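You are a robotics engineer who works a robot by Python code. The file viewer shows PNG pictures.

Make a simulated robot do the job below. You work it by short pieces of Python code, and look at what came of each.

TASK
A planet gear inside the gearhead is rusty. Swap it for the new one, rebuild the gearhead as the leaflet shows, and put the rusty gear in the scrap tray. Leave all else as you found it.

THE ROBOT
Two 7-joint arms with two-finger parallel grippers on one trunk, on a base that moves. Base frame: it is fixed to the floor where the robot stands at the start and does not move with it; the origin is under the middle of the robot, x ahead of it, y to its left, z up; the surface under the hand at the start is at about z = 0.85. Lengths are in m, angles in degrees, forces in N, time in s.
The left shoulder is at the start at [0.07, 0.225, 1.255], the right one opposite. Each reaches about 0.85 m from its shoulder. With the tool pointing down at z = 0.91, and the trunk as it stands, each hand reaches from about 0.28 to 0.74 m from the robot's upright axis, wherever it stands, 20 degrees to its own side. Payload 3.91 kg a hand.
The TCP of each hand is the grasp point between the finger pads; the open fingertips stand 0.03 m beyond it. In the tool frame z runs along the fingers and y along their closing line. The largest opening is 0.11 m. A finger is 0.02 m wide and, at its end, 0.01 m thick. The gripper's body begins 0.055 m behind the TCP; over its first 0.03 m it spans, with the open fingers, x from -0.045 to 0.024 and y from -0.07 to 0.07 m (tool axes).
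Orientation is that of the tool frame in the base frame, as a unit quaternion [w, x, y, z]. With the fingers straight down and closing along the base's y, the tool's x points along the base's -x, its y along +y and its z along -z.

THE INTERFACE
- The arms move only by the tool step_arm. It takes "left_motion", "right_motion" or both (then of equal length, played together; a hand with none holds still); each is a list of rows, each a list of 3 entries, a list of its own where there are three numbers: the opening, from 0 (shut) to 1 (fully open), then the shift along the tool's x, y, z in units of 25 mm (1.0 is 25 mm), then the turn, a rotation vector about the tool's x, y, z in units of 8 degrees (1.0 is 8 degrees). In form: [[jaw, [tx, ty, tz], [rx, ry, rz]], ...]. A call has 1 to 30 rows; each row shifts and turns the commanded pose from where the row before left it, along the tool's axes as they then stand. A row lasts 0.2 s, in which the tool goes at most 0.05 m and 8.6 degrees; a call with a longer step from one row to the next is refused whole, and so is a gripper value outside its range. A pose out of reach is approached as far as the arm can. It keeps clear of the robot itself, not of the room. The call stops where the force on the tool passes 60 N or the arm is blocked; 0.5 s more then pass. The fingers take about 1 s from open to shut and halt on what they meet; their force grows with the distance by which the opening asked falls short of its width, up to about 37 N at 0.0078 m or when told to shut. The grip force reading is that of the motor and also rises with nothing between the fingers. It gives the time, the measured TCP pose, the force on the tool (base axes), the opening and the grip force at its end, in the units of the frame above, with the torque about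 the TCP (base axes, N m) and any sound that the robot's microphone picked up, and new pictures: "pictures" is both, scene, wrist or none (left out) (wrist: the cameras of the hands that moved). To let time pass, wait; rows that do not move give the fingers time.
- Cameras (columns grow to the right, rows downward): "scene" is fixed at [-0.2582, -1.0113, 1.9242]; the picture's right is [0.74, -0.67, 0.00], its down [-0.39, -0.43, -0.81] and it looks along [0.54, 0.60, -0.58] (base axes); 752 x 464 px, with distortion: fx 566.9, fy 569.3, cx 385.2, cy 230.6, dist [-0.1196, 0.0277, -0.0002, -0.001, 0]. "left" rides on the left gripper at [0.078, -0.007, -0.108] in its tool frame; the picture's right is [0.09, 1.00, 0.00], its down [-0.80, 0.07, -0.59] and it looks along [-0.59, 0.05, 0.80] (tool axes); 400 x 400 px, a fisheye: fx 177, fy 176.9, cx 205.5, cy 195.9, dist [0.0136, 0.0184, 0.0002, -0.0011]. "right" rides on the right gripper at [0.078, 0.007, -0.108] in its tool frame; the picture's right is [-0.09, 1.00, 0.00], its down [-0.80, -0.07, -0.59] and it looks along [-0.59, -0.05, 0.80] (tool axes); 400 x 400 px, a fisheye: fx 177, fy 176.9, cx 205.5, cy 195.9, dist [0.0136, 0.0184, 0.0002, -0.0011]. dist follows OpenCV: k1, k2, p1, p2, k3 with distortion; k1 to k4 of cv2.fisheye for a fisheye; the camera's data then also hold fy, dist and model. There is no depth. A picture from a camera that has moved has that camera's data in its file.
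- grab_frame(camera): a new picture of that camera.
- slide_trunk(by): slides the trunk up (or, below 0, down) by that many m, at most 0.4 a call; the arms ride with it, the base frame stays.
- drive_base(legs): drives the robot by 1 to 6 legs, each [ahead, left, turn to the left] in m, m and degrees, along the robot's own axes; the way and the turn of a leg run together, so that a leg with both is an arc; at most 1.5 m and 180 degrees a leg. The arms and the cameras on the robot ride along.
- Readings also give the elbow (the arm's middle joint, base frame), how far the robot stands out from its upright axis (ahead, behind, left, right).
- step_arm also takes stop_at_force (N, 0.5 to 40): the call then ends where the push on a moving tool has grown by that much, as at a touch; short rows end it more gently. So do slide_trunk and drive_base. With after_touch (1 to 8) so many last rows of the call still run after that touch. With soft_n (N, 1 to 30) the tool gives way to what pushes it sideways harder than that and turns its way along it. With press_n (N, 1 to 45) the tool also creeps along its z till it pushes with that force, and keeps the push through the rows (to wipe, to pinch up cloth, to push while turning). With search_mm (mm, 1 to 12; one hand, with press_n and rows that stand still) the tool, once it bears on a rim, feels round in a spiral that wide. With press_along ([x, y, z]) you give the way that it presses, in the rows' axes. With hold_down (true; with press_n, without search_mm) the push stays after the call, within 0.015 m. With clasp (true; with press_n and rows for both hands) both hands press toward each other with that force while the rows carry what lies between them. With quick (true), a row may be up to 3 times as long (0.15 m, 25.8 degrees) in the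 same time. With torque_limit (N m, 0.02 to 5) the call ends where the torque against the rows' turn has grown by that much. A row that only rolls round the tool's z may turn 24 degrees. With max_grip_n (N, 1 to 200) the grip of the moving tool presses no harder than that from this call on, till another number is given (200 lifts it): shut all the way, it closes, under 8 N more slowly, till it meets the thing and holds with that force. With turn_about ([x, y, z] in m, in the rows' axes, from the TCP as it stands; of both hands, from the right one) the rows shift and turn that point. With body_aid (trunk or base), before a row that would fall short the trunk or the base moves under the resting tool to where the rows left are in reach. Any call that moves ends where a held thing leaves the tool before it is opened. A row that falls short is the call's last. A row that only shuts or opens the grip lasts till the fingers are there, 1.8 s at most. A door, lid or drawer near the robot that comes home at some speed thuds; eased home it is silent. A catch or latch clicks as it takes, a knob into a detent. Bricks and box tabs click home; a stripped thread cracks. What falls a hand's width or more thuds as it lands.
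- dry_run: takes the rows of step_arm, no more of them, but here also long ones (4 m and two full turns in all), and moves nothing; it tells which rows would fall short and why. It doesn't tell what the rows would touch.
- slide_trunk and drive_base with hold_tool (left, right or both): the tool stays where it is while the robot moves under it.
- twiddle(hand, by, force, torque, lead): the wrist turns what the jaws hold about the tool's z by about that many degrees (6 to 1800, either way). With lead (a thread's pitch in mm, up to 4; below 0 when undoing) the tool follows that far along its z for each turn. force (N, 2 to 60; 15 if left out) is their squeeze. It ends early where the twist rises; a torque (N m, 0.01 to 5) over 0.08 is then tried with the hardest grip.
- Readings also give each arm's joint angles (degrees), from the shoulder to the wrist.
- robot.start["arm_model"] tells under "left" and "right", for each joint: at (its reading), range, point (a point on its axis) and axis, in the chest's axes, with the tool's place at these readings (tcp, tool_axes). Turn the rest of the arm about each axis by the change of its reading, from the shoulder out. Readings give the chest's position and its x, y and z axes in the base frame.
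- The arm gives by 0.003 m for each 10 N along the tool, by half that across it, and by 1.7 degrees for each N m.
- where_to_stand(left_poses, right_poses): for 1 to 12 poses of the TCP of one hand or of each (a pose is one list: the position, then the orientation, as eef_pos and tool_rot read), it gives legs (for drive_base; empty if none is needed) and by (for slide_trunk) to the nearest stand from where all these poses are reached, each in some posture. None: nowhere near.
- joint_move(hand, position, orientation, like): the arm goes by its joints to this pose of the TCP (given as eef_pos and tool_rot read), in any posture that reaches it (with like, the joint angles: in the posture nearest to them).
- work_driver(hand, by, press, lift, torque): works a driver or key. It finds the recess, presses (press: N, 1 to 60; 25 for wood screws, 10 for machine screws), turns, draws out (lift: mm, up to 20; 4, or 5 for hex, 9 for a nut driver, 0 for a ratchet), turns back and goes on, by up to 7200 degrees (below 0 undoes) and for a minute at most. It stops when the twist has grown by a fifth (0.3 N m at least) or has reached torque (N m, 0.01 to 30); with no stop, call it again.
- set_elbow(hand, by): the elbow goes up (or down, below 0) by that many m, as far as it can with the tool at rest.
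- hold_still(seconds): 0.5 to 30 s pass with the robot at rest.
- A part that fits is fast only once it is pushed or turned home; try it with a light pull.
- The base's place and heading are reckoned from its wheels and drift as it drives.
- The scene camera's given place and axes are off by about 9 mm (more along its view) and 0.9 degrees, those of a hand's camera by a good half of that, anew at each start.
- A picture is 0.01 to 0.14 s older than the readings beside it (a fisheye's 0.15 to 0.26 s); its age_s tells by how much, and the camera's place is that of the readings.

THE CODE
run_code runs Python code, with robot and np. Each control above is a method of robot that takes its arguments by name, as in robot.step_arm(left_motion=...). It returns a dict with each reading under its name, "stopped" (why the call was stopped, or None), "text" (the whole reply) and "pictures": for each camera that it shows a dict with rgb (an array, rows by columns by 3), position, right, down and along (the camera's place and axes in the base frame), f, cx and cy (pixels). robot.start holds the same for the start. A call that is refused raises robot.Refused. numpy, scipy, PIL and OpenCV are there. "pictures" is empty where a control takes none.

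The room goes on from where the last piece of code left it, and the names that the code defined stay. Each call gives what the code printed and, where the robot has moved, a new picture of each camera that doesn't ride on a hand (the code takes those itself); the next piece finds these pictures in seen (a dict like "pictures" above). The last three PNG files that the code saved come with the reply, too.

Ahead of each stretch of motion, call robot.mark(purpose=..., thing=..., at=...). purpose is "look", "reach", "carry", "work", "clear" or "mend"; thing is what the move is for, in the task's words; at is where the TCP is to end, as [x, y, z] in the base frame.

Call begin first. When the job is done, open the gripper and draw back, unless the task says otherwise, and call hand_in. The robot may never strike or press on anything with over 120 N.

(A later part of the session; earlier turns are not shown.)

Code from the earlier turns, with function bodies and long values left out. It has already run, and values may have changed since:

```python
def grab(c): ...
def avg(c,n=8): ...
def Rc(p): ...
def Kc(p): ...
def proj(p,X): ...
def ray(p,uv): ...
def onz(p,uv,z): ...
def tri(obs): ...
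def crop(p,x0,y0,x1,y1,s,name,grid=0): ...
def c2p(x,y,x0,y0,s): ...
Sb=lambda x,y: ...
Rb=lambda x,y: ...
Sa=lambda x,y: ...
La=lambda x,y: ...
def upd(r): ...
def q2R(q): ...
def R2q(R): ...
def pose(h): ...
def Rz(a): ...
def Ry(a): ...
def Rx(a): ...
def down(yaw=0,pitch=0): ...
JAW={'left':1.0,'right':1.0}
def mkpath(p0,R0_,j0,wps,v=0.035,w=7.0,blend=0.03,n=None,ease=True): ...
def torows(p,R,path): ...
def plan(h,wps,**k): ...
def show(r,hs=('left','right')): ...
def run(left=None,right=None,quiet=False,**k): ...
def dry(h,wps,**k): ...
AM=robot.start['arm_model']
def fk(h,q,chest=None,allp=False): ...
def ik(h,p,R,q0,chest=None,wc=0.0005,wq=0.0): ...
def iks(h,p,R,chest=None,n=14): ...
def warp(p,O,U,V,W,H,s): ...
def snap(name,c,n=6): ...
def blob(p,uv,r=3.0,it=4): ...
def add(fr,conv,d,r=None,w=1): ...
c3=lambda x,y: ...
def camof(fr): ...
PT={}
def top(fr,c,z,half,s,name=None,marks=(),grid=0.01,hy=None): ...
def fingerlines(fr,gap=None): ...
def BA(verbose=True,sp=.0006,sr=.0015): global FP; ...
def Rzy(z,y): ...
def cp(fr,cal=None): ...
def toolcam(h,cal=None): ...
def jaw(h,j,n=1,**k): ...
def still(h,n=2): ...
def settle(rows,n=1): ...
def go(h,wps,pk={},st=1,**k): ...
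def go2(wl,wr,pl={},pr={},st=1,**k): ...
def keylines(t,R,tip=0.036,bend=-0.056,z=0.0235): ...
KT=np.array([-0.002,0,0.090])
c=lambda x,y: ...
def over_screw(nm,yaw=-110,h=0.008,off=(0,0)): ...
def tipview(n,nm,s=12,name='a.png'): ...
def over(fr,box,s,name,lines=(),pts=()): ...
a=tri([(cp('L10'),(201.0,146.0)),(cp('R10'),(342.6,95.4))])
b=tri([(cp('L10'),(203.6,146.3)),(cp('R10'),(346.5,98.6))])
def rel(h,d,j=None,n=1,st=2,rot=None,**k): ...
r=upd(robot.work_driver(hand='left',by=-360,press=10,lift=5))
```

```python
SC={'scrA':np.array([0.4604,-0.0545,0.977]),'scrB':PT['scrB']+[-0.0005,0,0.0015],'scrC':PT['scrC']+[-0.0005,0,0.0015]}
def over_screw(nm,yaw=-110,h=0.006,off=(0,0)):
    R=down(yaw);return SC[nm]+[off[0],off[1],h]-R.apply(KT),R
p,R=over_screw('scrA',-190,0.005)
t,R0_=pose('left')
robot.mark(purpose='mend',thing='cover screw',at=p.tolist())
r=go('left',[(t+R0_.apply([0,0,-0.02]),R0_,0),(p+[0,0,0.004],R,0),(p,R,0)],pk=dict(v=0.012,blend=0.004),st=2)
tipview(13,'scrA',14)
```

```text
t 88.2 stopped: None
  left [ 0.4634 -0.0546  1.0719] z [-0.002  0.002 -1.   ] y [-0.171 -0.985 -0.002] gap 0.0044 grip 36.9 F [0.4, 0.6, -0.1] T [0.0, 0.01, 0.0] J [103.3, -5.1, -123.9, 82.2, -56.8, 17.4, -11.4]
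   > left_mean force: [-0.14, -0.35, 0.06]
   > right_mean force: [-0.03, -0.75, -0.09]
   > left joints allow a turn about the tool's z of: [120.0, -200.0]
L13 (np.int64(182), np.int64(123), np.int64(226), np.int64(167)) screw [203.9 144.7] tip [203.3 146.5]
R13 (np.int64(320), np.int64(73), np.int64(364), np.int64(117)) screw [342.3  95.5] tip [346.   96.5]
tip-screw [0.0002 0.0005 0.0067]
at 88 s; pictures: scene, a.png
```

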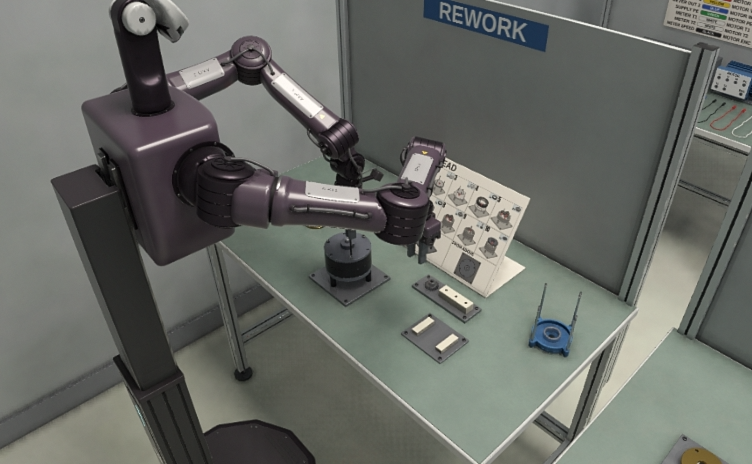

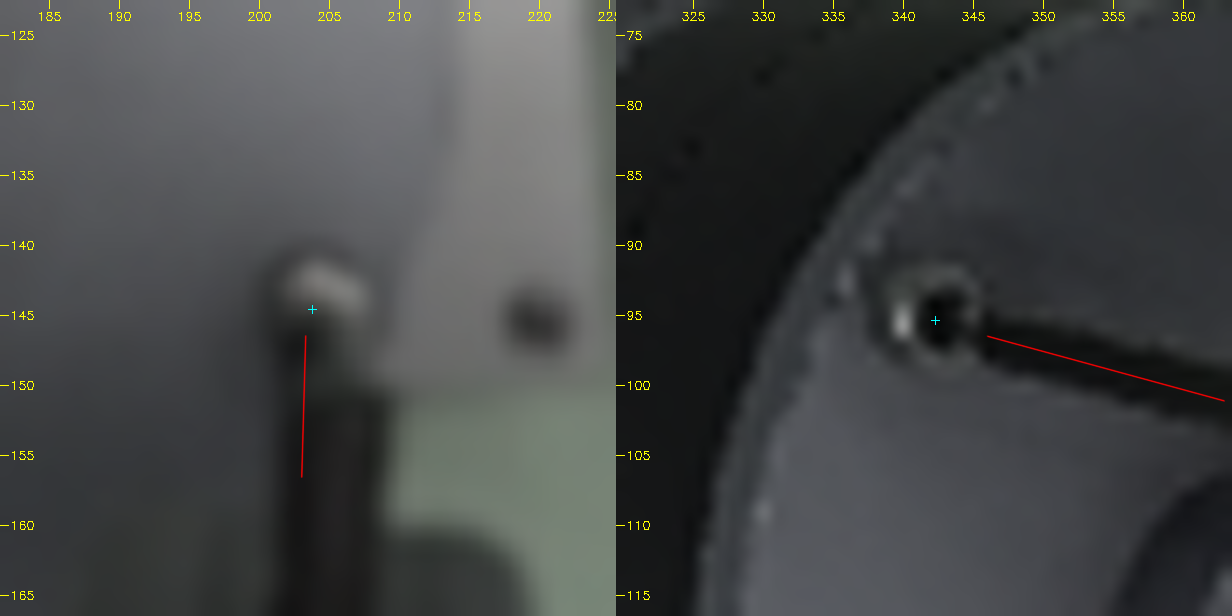

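```python
t,R=pose('left')
rows=[[0,(R.inv().apply([-0.0004,-0.0012,-0.002])/0.025).tolist(),[0,0,0]]]+[[0,[0,0,0.001/0.025],[0,0,0]]]*8
robot.mark(purpose='work',thing='cover screw',at=(t-[0,0,0.008]).tolist())
r=run(left=rows,stop_at_force=3)
tipview(14,'scrA',14)
```

```text
t 90.2 stopped: stopped in row 8 (left hand): the force on the tool changed by as much as was asked; the commanded pose now lies on the row's line, as far along as the tool got
  left [ 0.4624 -0.0569  1.0672] z [-0.002  0.002 -1.   ] y [-0.173 -0.985 -0.002] gap 0.0044 grip 36.9 F [-0.2, -0.1, -0.5] T [-0.01, 0.0, 0.01] J [102.5, -5.5, -124.1, 81.7, -56.5, 16.9, -11.5]
   > left joints allow a turn about the tool's z of: [120.0, -200.0]
   > stopped in row 8 (left hand): the force on the tool changed by as much as was asked; the commanded pose now lies on the row's line, as far along as the tool got
L14 (np.int64(180), np.int64(123), np.int64(224), np.int64(167)) screw [202.  145.4] tip [203.5 146.5]
R14 (np.int64(321), np.int64(74), np.int64(365), np.int64(118)) screw [342.5  95.6] tip [342.6  95.1]
tip-screw [-0.0008 -0.0018  0.002 ]
at 90 s; pictures: scene, a.png
```

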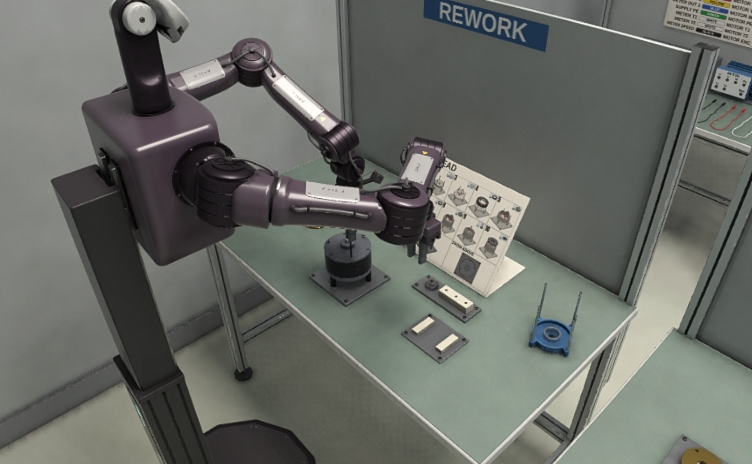

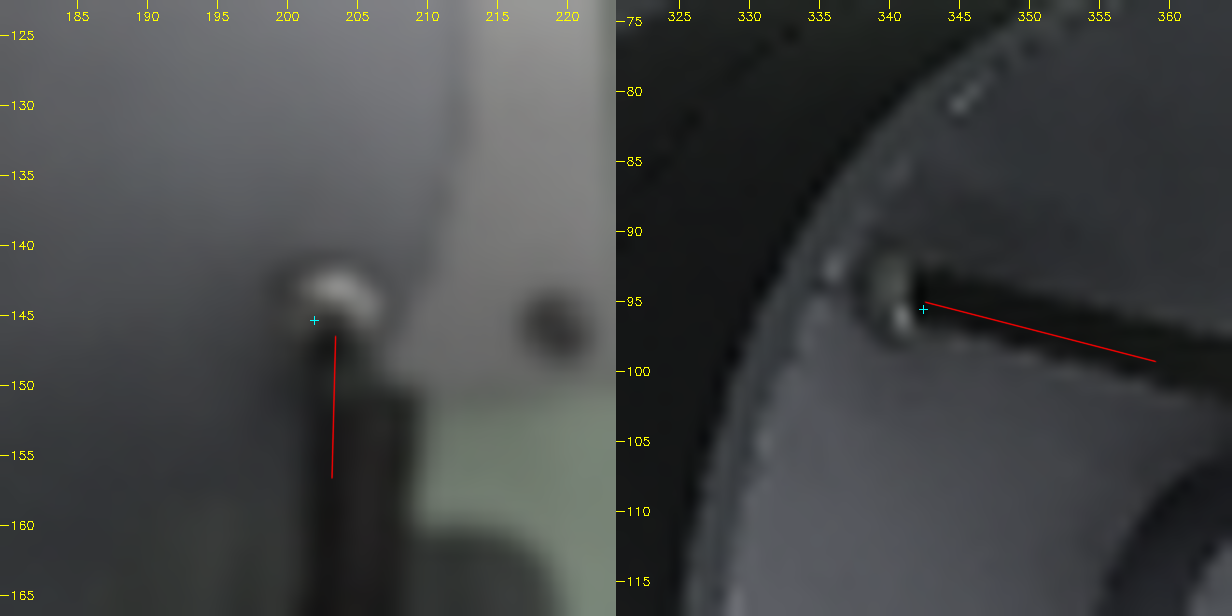

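```python
def turn(deg,step=6,press=8,tl=None,**k):
    n=int(np.ceil(abs(deg)/step));rows=[[0,[0,0,0],[0,0,deg/n/8]]]*n
    a=dict(turn_about=KT.tolist());a.update(k)
    if press: a['press_n']=press
    if tl: a['torque_limit']=tl
    r=run(left=rows,**a);t,R=pose('left');print('tip',(t+R.apply(KT)).round(4),'yaw',yawof('left'));return r
def yawof(h):
    y=pose(h)[1].as_matrix()[:,1];return round(float(np.degrees(np.arctan2(-y[0],y[1]))),1)
r=turn(-66,step=4.5,press=8,tl=0.25)
tipview(15,'scrA',14)
```

```text
t 93.7 stopped: None
  left [ 0.4605 -0.0552  1.0663] z [ 0.003  0.006 -1.   ] y [ 0.827 -0.562 -0.001] gap 0.0044 grip 36.8 F [-0.1, 1.1, 6.7] T [0.03, 0.05, -0.03] J [92.9, -1.0, -111.4, 78.5, -69.6, 6.6, 46.2]
   > left joints allow a turn about the tool's z of: [240.0, -130.0]
tip [ 0.4597 -0.0563  0.9763] yaw -124.2
L15 (np.int64(182), np.int64(122), np.int64(226), np.int64(166)) screw [203.8 144.4] tip [203.5 146.4]
R15 (np.int64(321), np.int64(74), np.int64(365), np.int64(118)) screw [342.5  95.7] tip [342.2  94.6]
tip-screw [-0.0014 -0.0017  0.0011]
at 94 s; pictures: scene, a.png
```

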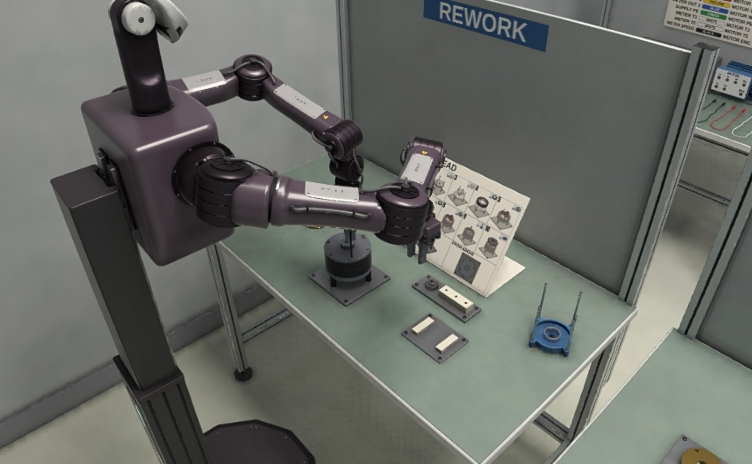

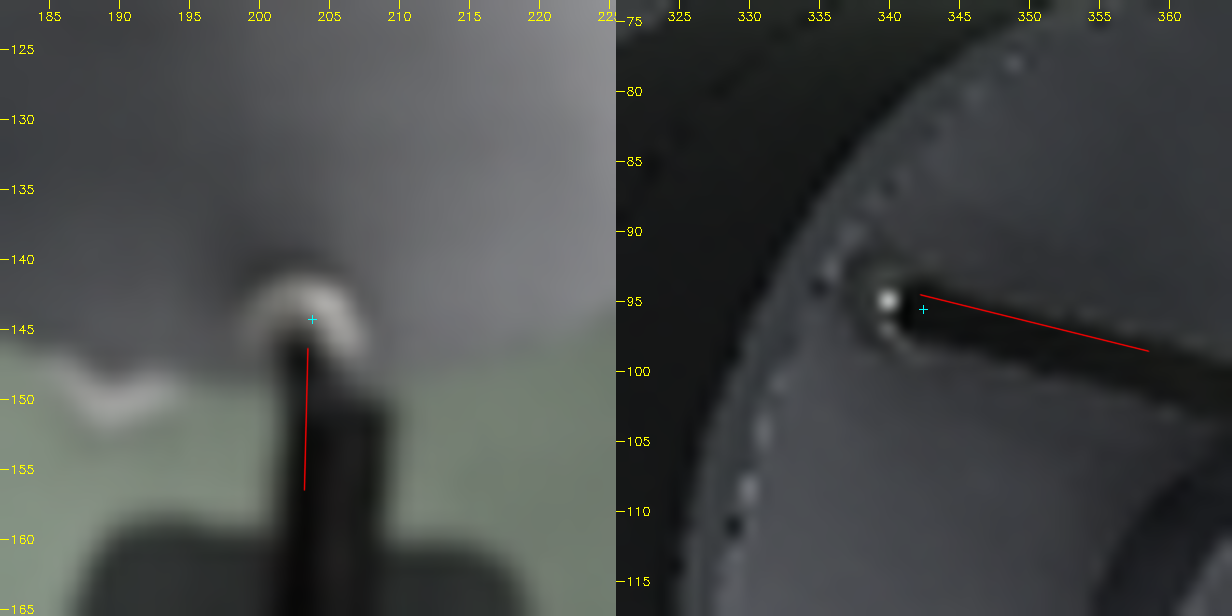

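```python
p,R=over_screw('scrC',-190,0.005)
t,R0_=pose('left')
robot.mark(purpose='reach',thing='cover screw',at=p.tolist())
r=go('left',[(t+[0,0,0.018],R0_,0),(p+[0,0,0.012],R,0),(p,R,0)],pk=dict(v=0.02,blend=0.008),st=2)
tipview(16,'scrC',14)
```

```text
t 96.7 stopped: None
  left [ 0.5501 -0.0024  1.0694] z [-0.005 -0.01  -1.   ] y [-0.165 -0.986  0.01 ] gap 0.0044 grip 37.3 F [-0.2, 0.8, -1.3] T [0.01, 0.01, 0.0] J [100.2, -2.5, -128.7, 66.7, -56.2, 24.3, -26.5]
   > left_mean force: [0.53, 0.16, -0.23]
   > right_mean force: [0.13, 0.11, -0.45]
   > left joints allow a turn about the tool's z of: [160.0, -220.0]
L16 (np.int64(181), np.int64(124), np.int64(225), np.int64(168)) screw [203.2 145.6] tip [203.5 146.7]
R16 (np.int64(334), np.int64(136), np.int64(378), np.int64(180)) screw [356.1 157.9] tip [357.6 159.1]
tip-screw [ 0.0001 -0.0004  0.004 ]
at 97 s; pictures: scene, a.png
```

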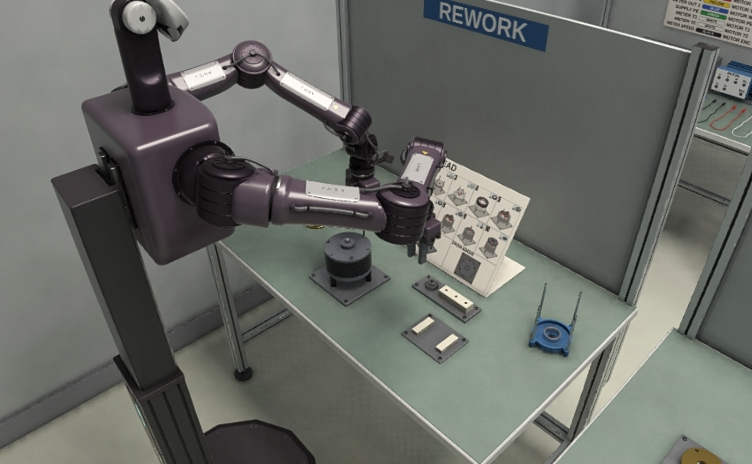

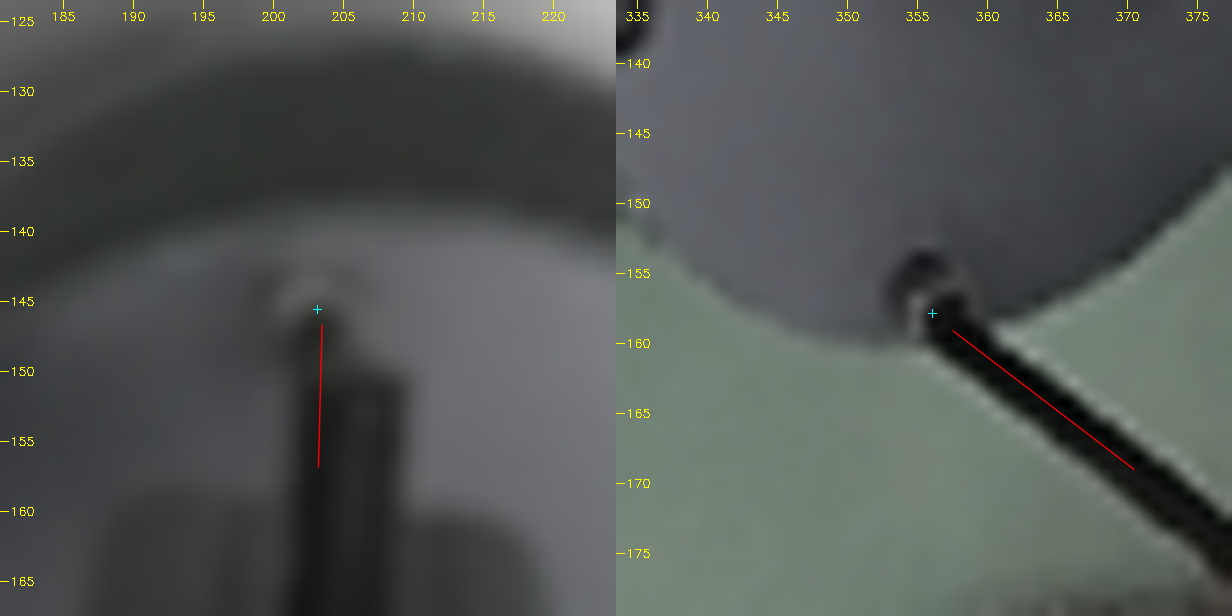

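```python
def touch(h,d0,depth=0.008,f=3,step=0.001):
    t,R=pose(h);j=JAW[h]
    rows=[[j,(R.inv().apply(d0)/0.025).tolist(),[0,0,0]]]+[[j,[0,0,step/0.025],[0,0,0]]]*int(round(depth/step))
    return run(**{h:rows},stop_at_force=f)
robot.mark(purpose='work',thing='cover screw',at=(pose('left')[0]-[0,0,0.005]).tolist())
r=touch('left',[-0.0005,0.0004,-0.001])
r=turn(-66,step=4.5,press=8,tl=0.25)
tipview(17,'scrC',14)
```

```text
t 98.3 stopped: stopped in row 6 (left hand): the force on the tool changed by as much as was asked; the commanded pose now lies on the row's line, as far along as the tool got
  left [ 0.5487 -0.0014  1.0652] z [-0.007 -0.007 -1.   ] y [-0.165 -0.986  0.008] gap 0.0044 grip 37.2 F [-0.2, 0.2, -0.7] T [0.01, 0.04, 0.02] J [99.9, -2.4, -128.7, 66.7, -56.0, 23.9, -26.4]
   > left joints allow a turn about the tool's z of: [160.0, -220.0]
   > stopped in row 6 (left hand): the force on the tool changed by as much as was asked; the commanded pose now lies on the row's line, as far along as the tool got
t 101.7 stopped: None
  left [ 5.487e-01 -1.000e-03  1.063e+00] z [-0.002 -0.005 -1.   ] y [ 0.829 -0.56   0.002] gap 0.0044 grip 36.9 F [-1.3, 1.4, 8.1] T [0.07, 0.04, -0.01] J [91.1, 1.3, -113.5, 61.9, -69.2, 11.9, 28.4]
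   > left joints allow a turn about the tool's z of: [220.0, -150.0]
tip [ 0.5474 -0.0031  0.973 ] yaw -124.1
L17 (np.int64(181), np.int64(125), np.int64(225), np.int64(169)) screw [203.3 147.2] tip [203.4 146.9]
R17 (np.int64(333), np.int64(136), np.int64(377), np.int64(180)) screw [355.1 158. ] tip [353.9 157.2]
tip-screw [-0.0002 -0.0006 -0.0024]
at 102 s; pictures: scene, a.png
```

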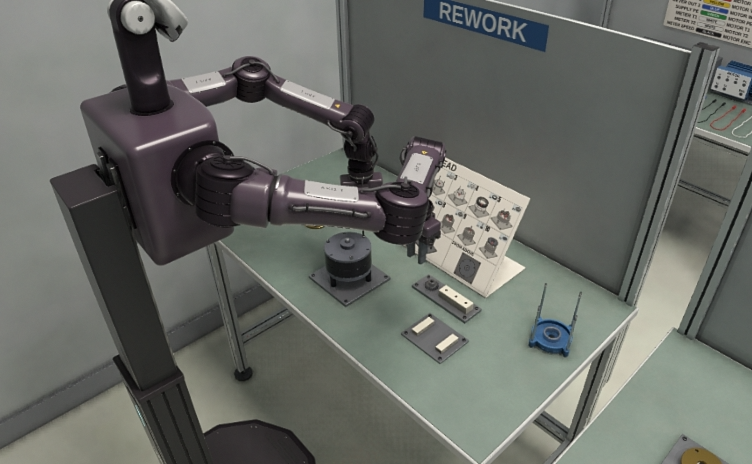

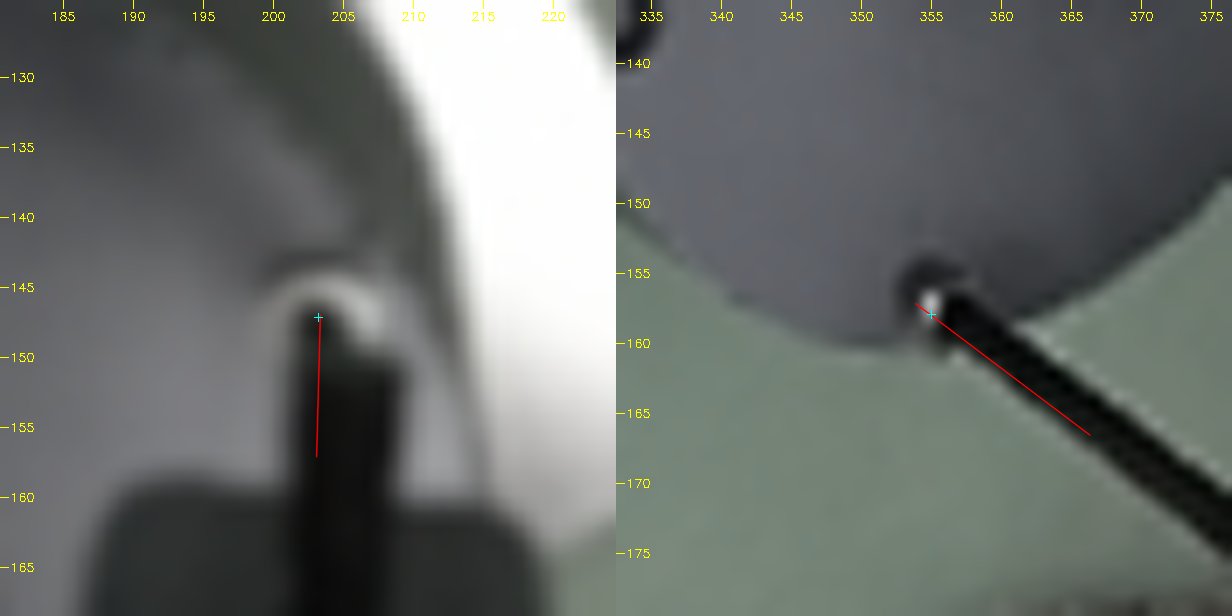

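```python
r=turn(-36,step=4.5,press=8,tl=0.1)
```

```text
t 103.7 stopped: None
  left [ 5.4780e-01 -5.0000e-04  1.0638e+00] z [-0.001 -0.004 -1.   ] y [ 0.999  0.034 -0.001] gap 0.0044 grip 37.3 F [-1.9, -0.2, 8.1] T [0.06, 0.13, 0.0] J [87.0, 2.6, -105.6, 59.9, -74.6, 5.1, 60.3]
   > left joints allow a turn about the tool's z of: [260.0, -120.0]
tip [ 0.5477 -0.0029  0.9738] yaw -88.1
at 104 s; pictures: scene
```

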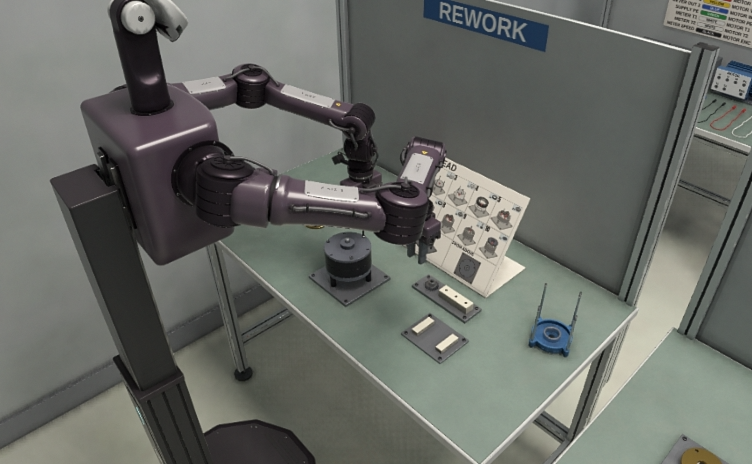

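```python
p,R=over_screw('scrB',-190,0.004,off=(-0.0003,0))
t,R0_=pose('left')
robot.mark(purpose='reach',thing='cover screw',at=p.tolist())
r=go('left',[(t+[0,0,0.02],R0_,0),(p+[0,0,0.012],R,0),(p,R,0)],pk=dict(v=0.02,blend=0.008),st=2)
tipview(18,'scrB',14)
```

```text
t 107.7 stopped: None
  left [0.4576 0.0444 1.0678] z [-0.002  0.    -1.   ] y [-0.167 -0.986  0.   ] gap 0.0044 grip 37.1 F [0.6, -0.1, -0.2] T [0.01, 0.0, 0.01] J [100.3, 14.5, -120.9, 95.1, -60.9, 7.6, -19.7]
   > left_mean force: [0.22, 0.61, -0.21]
   > right_mean force: [0.31, 0.22, -0.2]
   > left joints allow a turn about the tool's z of: [170.0, -200.0]
L18 (np.int64(181), np.int64(122), np.int64(225), np.int64(166)) screw [203.  143.7] tip [203.5 146.5]
R18 (356, np.int64(83), 400, np.int64(127)) screw [390.1 105.2] tip [391.4 103.6]
tip-screw [-0.0029 -0.0004  0.0022]
at 108 s; pictures: scene, a.png
```

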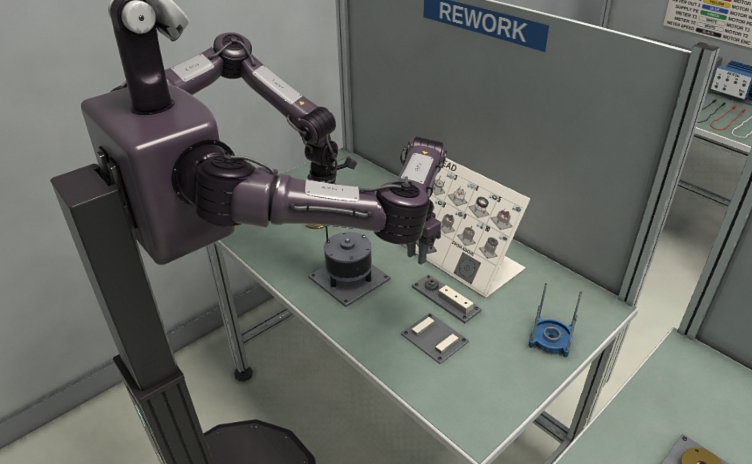

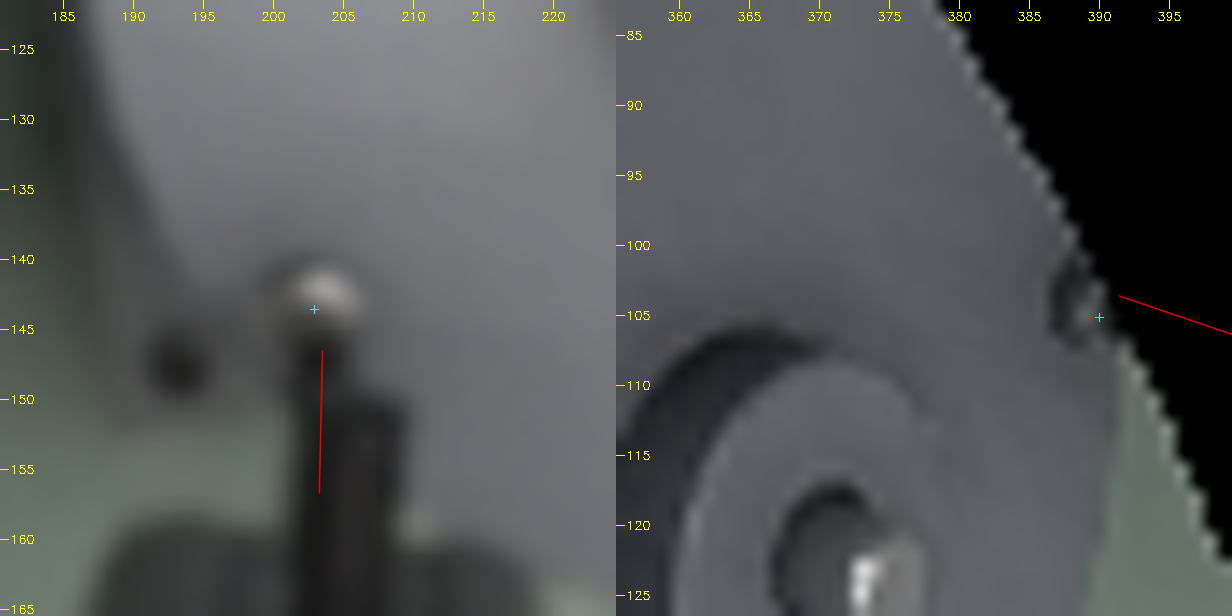

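```python
robot.mark(purpose='work',thing='cover screw',at=(pose('left')[0]+[0.002,0,-0.005]).tolist())
r=touch('left',[0.002,0.0,-0.0005])
for i in range(7):
    r=turn(-10,step=5,press=8,tl=0.1,quiet=True);print(r['stopped'],r['left_wrist_torque'],r['left_ft_force'],r['left_finger_gap'])
    if r['stopped']: break
tipview(19,'scrB',14)
```

```text
t 108.8 stopped: stopped in row 3 (left hand): the force on the tool changed by as much as was asked; the commanded pose now lies on the row's line, as far along as the tool got
  left [0.4606 0.0445 1.0669] z [-0.002  0.    -1.   ] y [-0.167 -0.986  0.   ] gap 0.0044 grip 37.3 F [-0.9, 0.4, -0.2] T [-0.03, 0.03, -0.02] J [100.3, 14.4, -120.9, 94.6, -60.9, 7.8, -20.0]
   > left joints allow a turn about the tool's z of: [160.0, -200.0]
   > stopped in row 3 (left hand): the force on the tool changed by as much as was asked; the commanded pose now lies on the row's line, as far along as the tool got
tip [0.4584 0.0442 0.9767] yaw -179.8
None [0.06, 0.1, 0.0] [-2.1, 1.7, 11.3] 0.0044
tip [0.4585 0.0438 0.9767] yaw -169.7
None [0.04, 0.11, -0.03] [-1.5, 1.4, 8.6] 0.0044
tip [0.458  0.0448 0.9757] yaw -159.7
None [-0.06, 0.11, 0.0] [-1.8, -0.6, 8.1] 0.0044
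tip [0.4594 0.044  0.9769] yaw -149.9
None [0.03, 0.09, -0.01] [-0.4, -0.3, 9.0] 0.0044
tip [0.4594 0.0442 0.9769] yaw -139.5
None [0.05, 0.03, -0.02] [-0.7, 0.7, 7.7] 0.0044
tip [0.4582 0.0447 0.9773] yaw -129.6
None [-0.14, 0.05, -0.02] [-0.3, -0.6, 8.2] 0.0044
tip [0.458  0.0445 0.9761] yaw -119.6
None [0.0, -0.01, -0.05] [-0.3, -0.1, 8.0] 0.0044
L19 (np.int64(181), np.int64(124), np.int64(225), np.int64(168)) screw [203.4 146.1] tip [203.4 146.8]
R19 (356, np.int64(83), 400, np.int64(127)) screw [389.7 105.1] tip [389.8 104.9]
tip-screw [-0.0003 -0.0006  0.0005]
at 115 s; pictures: scene, a.png
```

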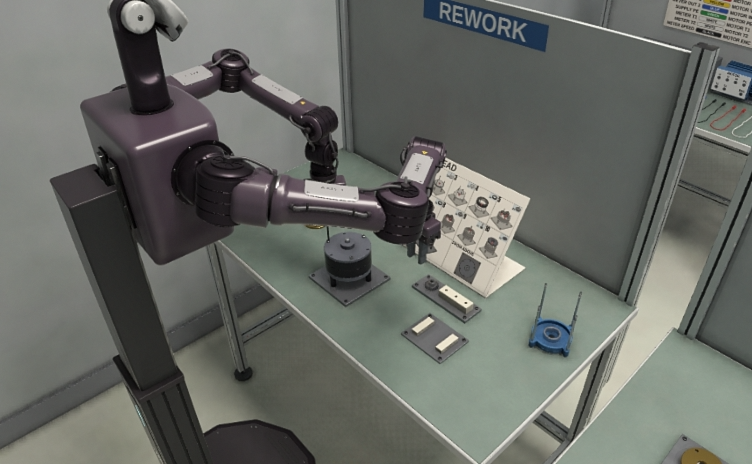

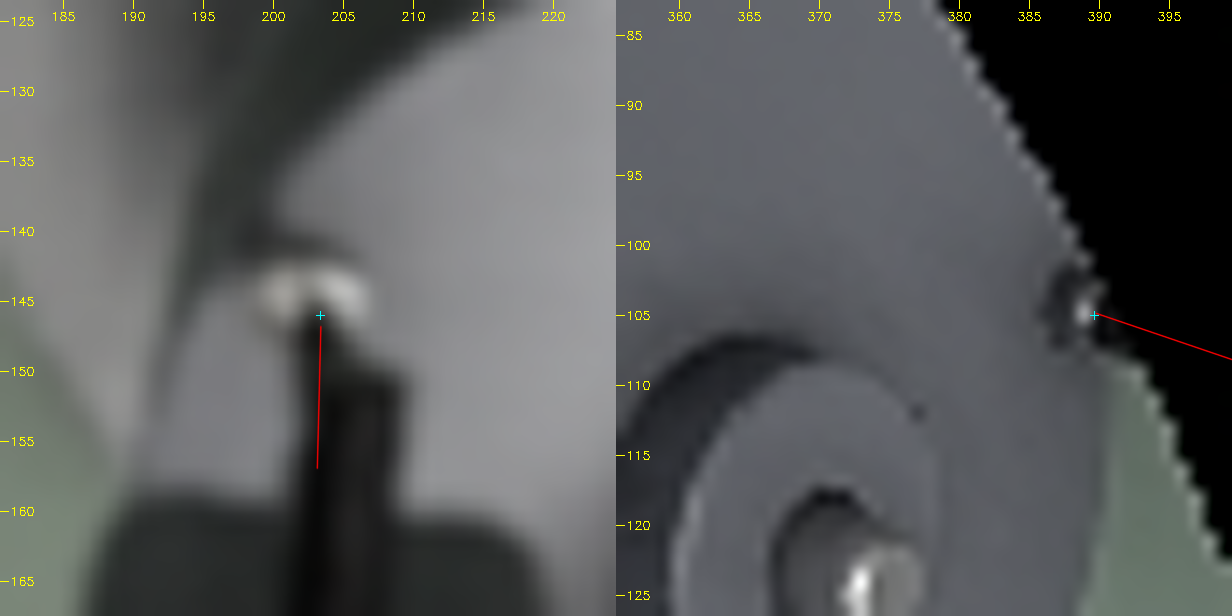

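```python
r=run(left=[[0,[0.0015/.025,-0.0006/.025,0],[0,0,0]],[0,[0,0,0],[0,0,0]]],press_n=5)
for i in range(4):
    r=turn(-18,step=4.5,press=8,tl=0.1,quiet=True);print(r['stopped'],r['left_wrist_torque'],r['left_ft_force'],r['left_finger_gap'])
    if r['stopped']: break
tipview(20,'scrB',14)
```

```text
t 115.8 stopped: None
  left [0.4589 0.0471 1.0661] z [ 0.002 -0.008 -1.   ] y [ 0.87  -0.492  0.006] gap 0.0044 grip 37.6 F [-0.5, -0.2, 4.9] T [-0.13, -0.01, 0.01] J [91.1, 19.1, -108.7, 93.3, -71.0, -0.3, 44.5]
   > left joints allow a turn about the tool's z of: [230.0, -130.0]
tip [0.4583 0.0455 0.9764] yaw -101.9
None [-0.07, 0.02, -0.03] [-0.4, -0.1, 6.9] 0.0044
tip [0.4582 0.0455 0.9764] yaw -83.5
None [-0.03, 0.08, -0.01] [-0.7, -1.0, 7.6] 0.0044
tip [0.4596 0.0453 0.9779] yaw -66.1
None [-0.07, 0.03, 0.0] [0.3, -0.9, 7.1] 0.0044
tip [0.4597 0.0446 0.9762] yaw -47.8
None [-0.04, -0.09, -0.06] [-0.2, -0.2, 7.7] 0.0044
L20 (np.int64(181), np.int64(124), np.int64(225), np.int64(168)) screw [202.9 145.7] tip [203.3 146.9]
R20 (356, np.int64(83), 400, np.int64(127)) screw [389.6 105.1] tip [389.5 106. ]
tip-screw [ 0.0014 -0.0006  0.0006]
at 121 s; pictures: scene, a.png
```

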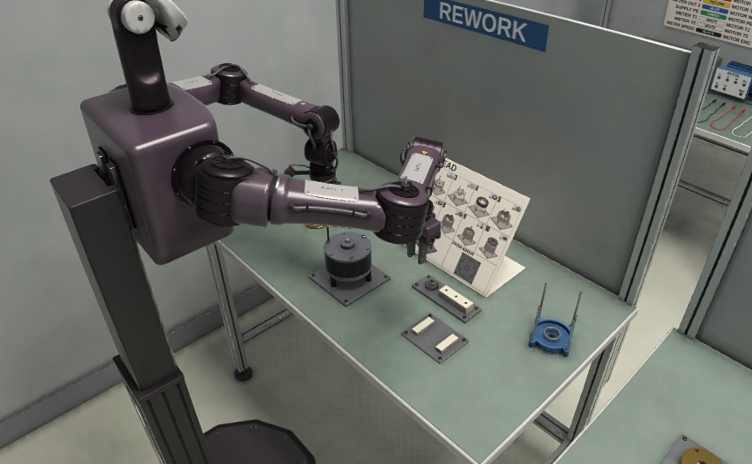

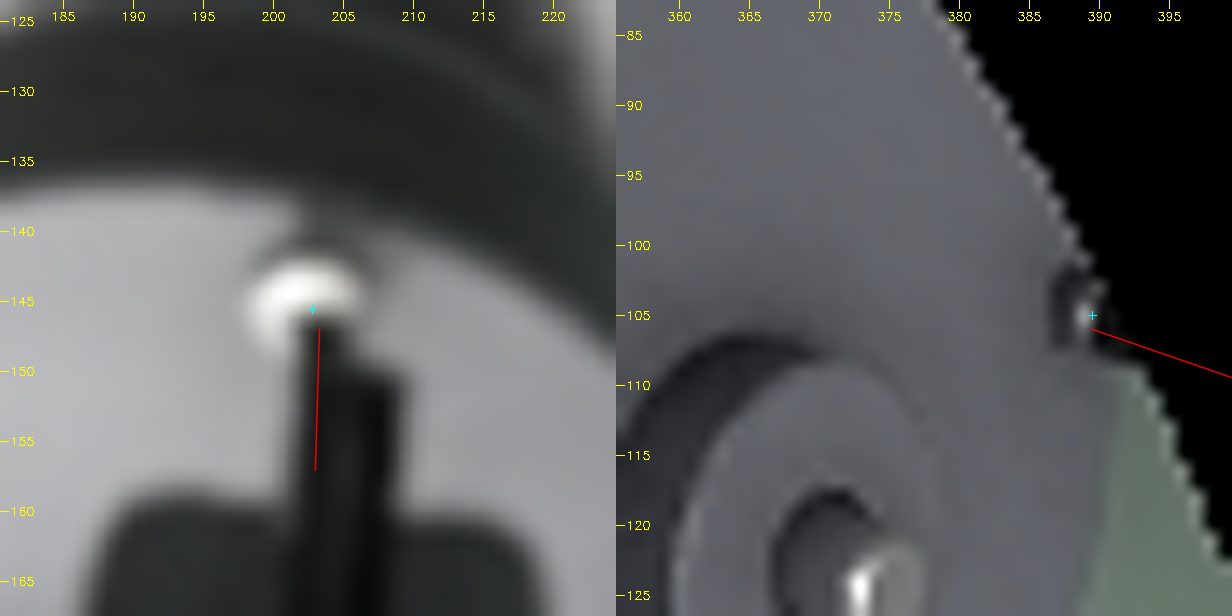

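```python
r=run(left=[[0,[0.0012/.025,-0.0010/.025,-0.002/.025],[0,0,0]]],quiet=True)
r=run(left=still('left',2),press_n=8,search_mm=2)
t,R=pose('left');print('tip',(t+R.apply(KT)).round(4))
tipview(21,'scrB',14)
```

```text
t 138.8 stopped: None
  left [0.4556 0.0477 1.0627] z [-0.002 -0.005 -1.   ] y [ 0.755  0.656 -0.005] gap 0.0044 grip 36.8 F [-1.7, -0.8, 8.7] T [-0.1, 0.07, 0.04] J [81.9, 21.0, -97.0, 91.2, -79.9, -7.6, 110.9]
   > left_mean force: [0.0, -0.18, 7.64]
   > right_mean force: [0.01, -0.01, -0.03]
   > left joints allow a turn about the tool's z of: [310.0, -60.0]
   > the left tool went since the first touch: [0.0008, 0.0005, -0.0002]
tip [0.4567 0.0457 0.9727]
L21 (np.int64(182), np.int64(127), np.int64(226), np.int64(171)) screw [203.6 148.8] tip [203.  146.7]
R21 (356, np.int64(83), 400, np.int64(127)) screw [389.3 105. ] tip [388.3 103.6]
tip-screw [-0.0016  0.0006 -0.0029]
at 139 s; pictures: scene, a.png
```

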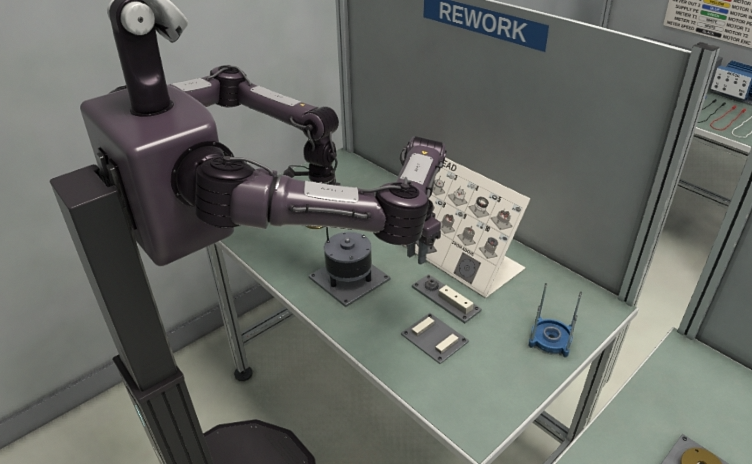

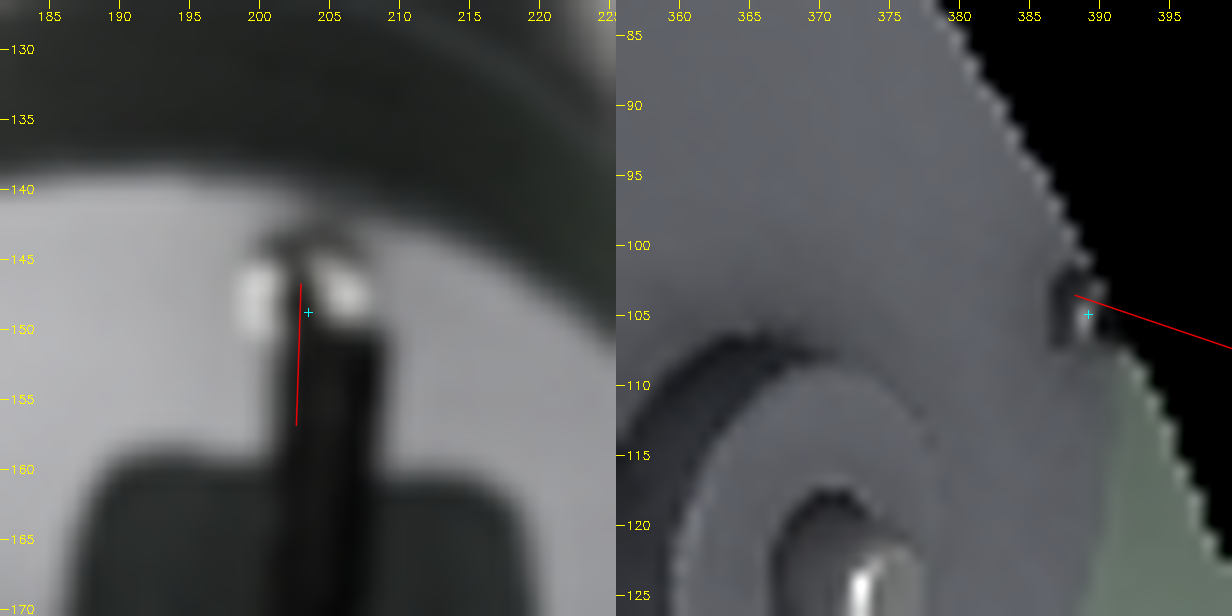

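```python
for i in range(8):
    r=turn(-6,step=3,press=8,tl=0.8,quiet=True);print(r['stopped'],r['left_wrist_torque'],r['left_ft_force'],r['left_finger_gap'],[l for l in r['text'].split('\n') if 'sound' in l])
    if r['stopped']: break
```

```text
tip [0.4566 0.0457 0.9727] yaw -41.9
None [-0.12, 0.06, -0.07] [-2.0, -1.4, 8.4] 0.0044 []
tip [0.4581 0.047  0.9726] yaw -35.9
None [-0.16, 0.08, -0.07] [-1.5, -1.6, 9.4] 0.0044 []
tip [0.4582 0.0471 0.9726] yaw -29.9
None [-0.15, 0.13, -0.08] [-1.4, -2.5, 6.2] 0.0044 []
tip [0.4583 0.0473 0.9726] yaw -24.0
None [-0.19, 0.11, -0.04] [-0.6, -3.0, 6.5] 0.0044 []
tip [0.458  0.0466 0.9737] yaw -17.8
None [-0.16, 0.04, -0.02] [-2.2, -2.1, 6.4] 0.0044 []
tip [0.4585 0.0464 0.9728] yaw -11.9
None [-0.15, 0.12, -0.09] [-2.2, -2.8, 6.7] 0.0044 []
tip [0.458  0.0467 0.9736] yaw -6.1
None [-0.1, 0.16, -0.02] [-1.9, -1.8, 6.2] 0.0044 []
tip [0.4581 0.0469 0.9736] yaw 0.0
None [-0.15, 0.12, -0.01] [-0.4, -2.3, 6.7] 0.0044 []
at 145 s; pictures: scene
```

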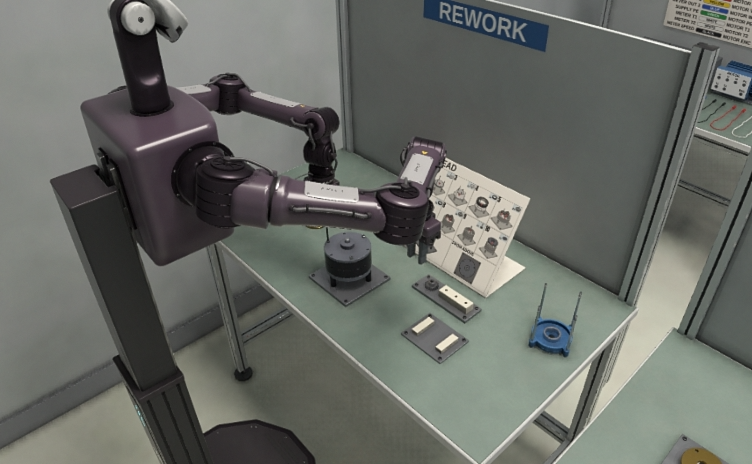

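```python
t,R0_=pose('left');LPARK=np.array([0.50,0.25,1.12])
robot.mark(purpose='clear',thing='hex key',at=LPARK.tolist())
r=go('left',[(t+[0,0,0.04],R0_,0),(LPARK,down(-15),0)],pk=dict(blend=0.015),st=2)
def best(h,p,R,q0,ch):
    rg=np.array(AM[h]['range']);q,e=ik(h,np.array(p),R,np.array(q0,float),ch,wc=0.002)
    return q.round(),round(e,3),np.minimum(q-rg[:,0],rg[:,1]-q).min().round()
for cz in (1.425,1.36,1.30):
    ch=np.array([0.009,0,cz]);print(cz)
    for nm,p in [('B',(0.458,0.045,1.0)),('Bup',(0.458,0.045,1.09)),('C',(0.547,0,1.0)),('Aup',(0.46,-0.055,1.09)),('h3',(0.638,-0.32,0.96)),('gear',(0.634,-0.198,0.895)),('cover',(0.42,-0.18,0.89))]:
        print(' ',nm,'hi',*best('right',p,down(90),[100,20,-110,80,-70,15,50],ch),'lo',*best('right',p,down(0),[20,0,-20,80,0,-95,10],ch))
```

```text
t 148.0 stopped: None
  left [0.5001 0.2497 1.1178] z [-0.001  0.006 -1.   ] y [0.248 0.969 0.006] gap 0.0044 grip 36.8 F [-0.4, -1.1, -0.7] T [0.0, 0.0, -0.03] J [102.4, 46.4, -114.9, 96.5, -73.5, 6.3, 124.7]
   > left_mean force: [-0.03, -0.21, -0.17]
   > right_mean force: [-0.1, 0.19, -0.24]
   > left joints allow a turn about the tool's z of: [300.0, -50.0]
1.425
  B hi [  83.   -1. -113.   73.  -66.    0.   75.] 0.001 18.0 lo [  17.   -9.  -40.   81.   21. -100.   19.] 0.001 14.0
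  Bup hi [ 100.   -0. -117.   84.  -64.   13.   85.] 0.001 20.0 lo [  23.   -8.  -42.   91.   23. -114.   20.] 0.001 1.0
  C hi [  81.   -2. -113.   52.  -67.    7.   57.] 0.001 17.0 lo [ 27. -12. -22.  67.  -1. -96.  26.] 0.001 11.0
  Aup hi [ 102.   17. -119.   97.  -63.    9.   79.] 0.0 21.0 lo [  12.   -5.  -24.  103.    1. -115.   23.] 0.046 0.0
  h3 hi [  76.   12. -141.   22.  -48.   40.   32.] 0.005 6.0 lo [ 47.  13.   2.  32. -35. -77.  24.] 0.0 30.0
  gear hi [  66.   -2. -147.   13.  -40.   40.   48.] 0.09 0.0 lo [ 47.  -1.  -4.  22.  -7. -68.  10.] 0.002 20.0
  cover hi [ 57.  38. -96.  85. -60. -23.  42.] 0.0 24.0 lo [ -2.   3.  -2.  88. -41. -85.  44.] 0.001 26.0
1.36
  B hi [  96.   -1. -116.   81.  -65.   10.   83.] 0.001 19.0 lo [  21.   -8.  -42.   88.   24. -111.   19.] 0.001 4.0
  Bup hi [ 112.   -0. -117.   89.  -63.   22.   89.] 0.001 21.0 lo [  20.  -13.  -33.   98.    0. -115.   35.] 0.281 0.0
  C hi [  93.    0. -118.   63.  -66.   15.   65.] 0.001 18.0 lo [  31.  -11.  -30.   73.   25. -106.    7.] 0.001 9.0
  Aup hi [ 114.   17. -120.  101.  -63.   18.   82.] 0.0 21.0 lo [  12.   -5.  -23.  111.    0. -115.   24.] 0.378 0.0
  h3 hi [  84.   19. -122.   31.  -65.   25.   19.] 0.002 19.0 lo [ 47.  11.  10.  42. -49. -89.  34.] 0.001 26.0
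  gear hi [  77.    3. -131.   24.  -56.   29.   35.] 0.004 16.0 lo [ 47.   5.  -8.  34. -45. -76.  46.] 0.0 28.0
  cover hi [  72.   41. -107.   96.  -63.  -16.   54.] 0.0 21.0 lo [ -4.   5. -16. 101.  30. -97. -13.] 0.001 18.0
1.3
  B hi [ 106.   -0. -117.   87.  -63.   18.   87.] 0.001 21.0 lo [  19.  -13.  -33.   95.    0. -115.   35.] 0.129 0.0
  Bup hi [ 121.    0. -117.   91.  -63.   31.   90.] 0.001 21.0 lo [  21.  -14.  -32.  104.    0. -115.   35.] 0.574 0.0
  C hi [ 103.    1. -121.   69.  -65.   23.   70.] 0.001 19.0 lo [  35.  -10.  -31.   78.   24. -115.    9.] 0.001 0.0
  Aup hi [ 123.   17. -121.  103.  -64.   26.   83.] 0.0 20.0 lo [  14.   -6.  -23.  117.    0. -115.   24.] 0.675 0.0
  h3 hi [  92.   24. -123.   41.  -69.   25.   21.] 0.001 15.0 lo [  43.    7.    2.   59.   19. -103.  -25.] 0.001 12.0
  gear hi [  83.   11. -118.   37.  -67.   19.   31.] 0.001 17.0 lo [ 44.   2.   3.  46. -50. -91.  47.] 0.001 24.0
  cover hi [  86.   42. -114.  105.  -65.  -10.   61.] 0.0 19.0 lo [  -2.    7.  -16.  110.   23. -107.   -6.] 0.001 8.0
at 148 s; pictures: scene
```

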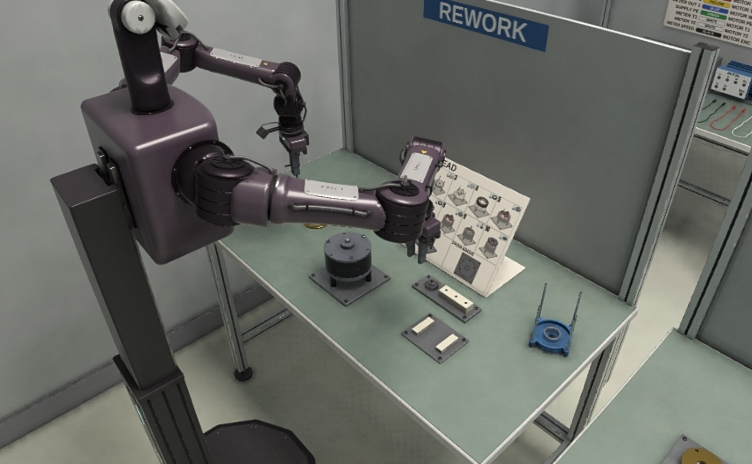

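```python
pA=SC['scrA']+[0,0,0.03+0.006]
robot.mark(purpose='reach',thing='cover screw',at=pA.tolist())
r=upd(robot.slide_trunk(by=-0.07,hold_tool='both'));show(r)
w=[(pA+[0,-0.01,0.03],down(90),0.18),(pA,down(90),0.18)]
d=dry('right',w)
if 'every row' in d['text']:
    r=go('right',w,st=2)
    snap('R22','right');snap('L22','left')
    over('R22',(110,60,310,235),5,'a.png',fingerlines('R22'),[SC[k] for k in SC]+[PT[k] for k in ('pinA','pinB','pinC','shaft','plate1','plate3')])
    over('L22',(0,40,160,200),6,'b.png',fingerlines('R22'),[SC[k] for k in SC]+[PT[k] for k in ('pinA','pinB','pinC','shaft')])
```

```text
t 149.7 stopped: None
  left [0.4989 0.2504 1.1182] z [-0.001  0.006 -1.   ] y [0.248 0.969 0.006] gap 0.0044 grip 36.6 F [-0.2, 0.6, 0.8] T [0.01, 0.0, -0.01] J [111.8, 47.1, -113.7, 98.8, -80.5, 12.9, 125.3]
  right [ 0.5306 -0.2341  1.071 ] z [ 0.004  0.002 -1.   ] y [-0.006  1.     0.002] gap 0.0273 grip 0.1 F [-0.1, 0.0, 0.6] T [0.01, -0.01, 0.03] J [94.0, 42.8, -98.5, 87.2, -83.9, 2.9, 134.1]
right 15 every row is in reach
t 154.1 stopped: None
  right [ 0.4595 -0.0565  1.011 ] z [ 0. -0. -1.] y [-1.    -0.001  0.   ] gap 0.0206 grip 0.0 F [-0.4, 0.0, 0.0] T [0.04, -0.02, -0.03] J [101.1, 17.2, -118.9, 96.8, -63.4, 7.2, 78.6]
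   > left_mean force: [-0.17, 0.05, 0.05]
   > right_mean force: [-0.05, -0.06, 0.01]
   > right joints allow a turn about the tool's z of: [100.0, -260.0]
at 154 s; pictures: scene, a.png, b.png
```

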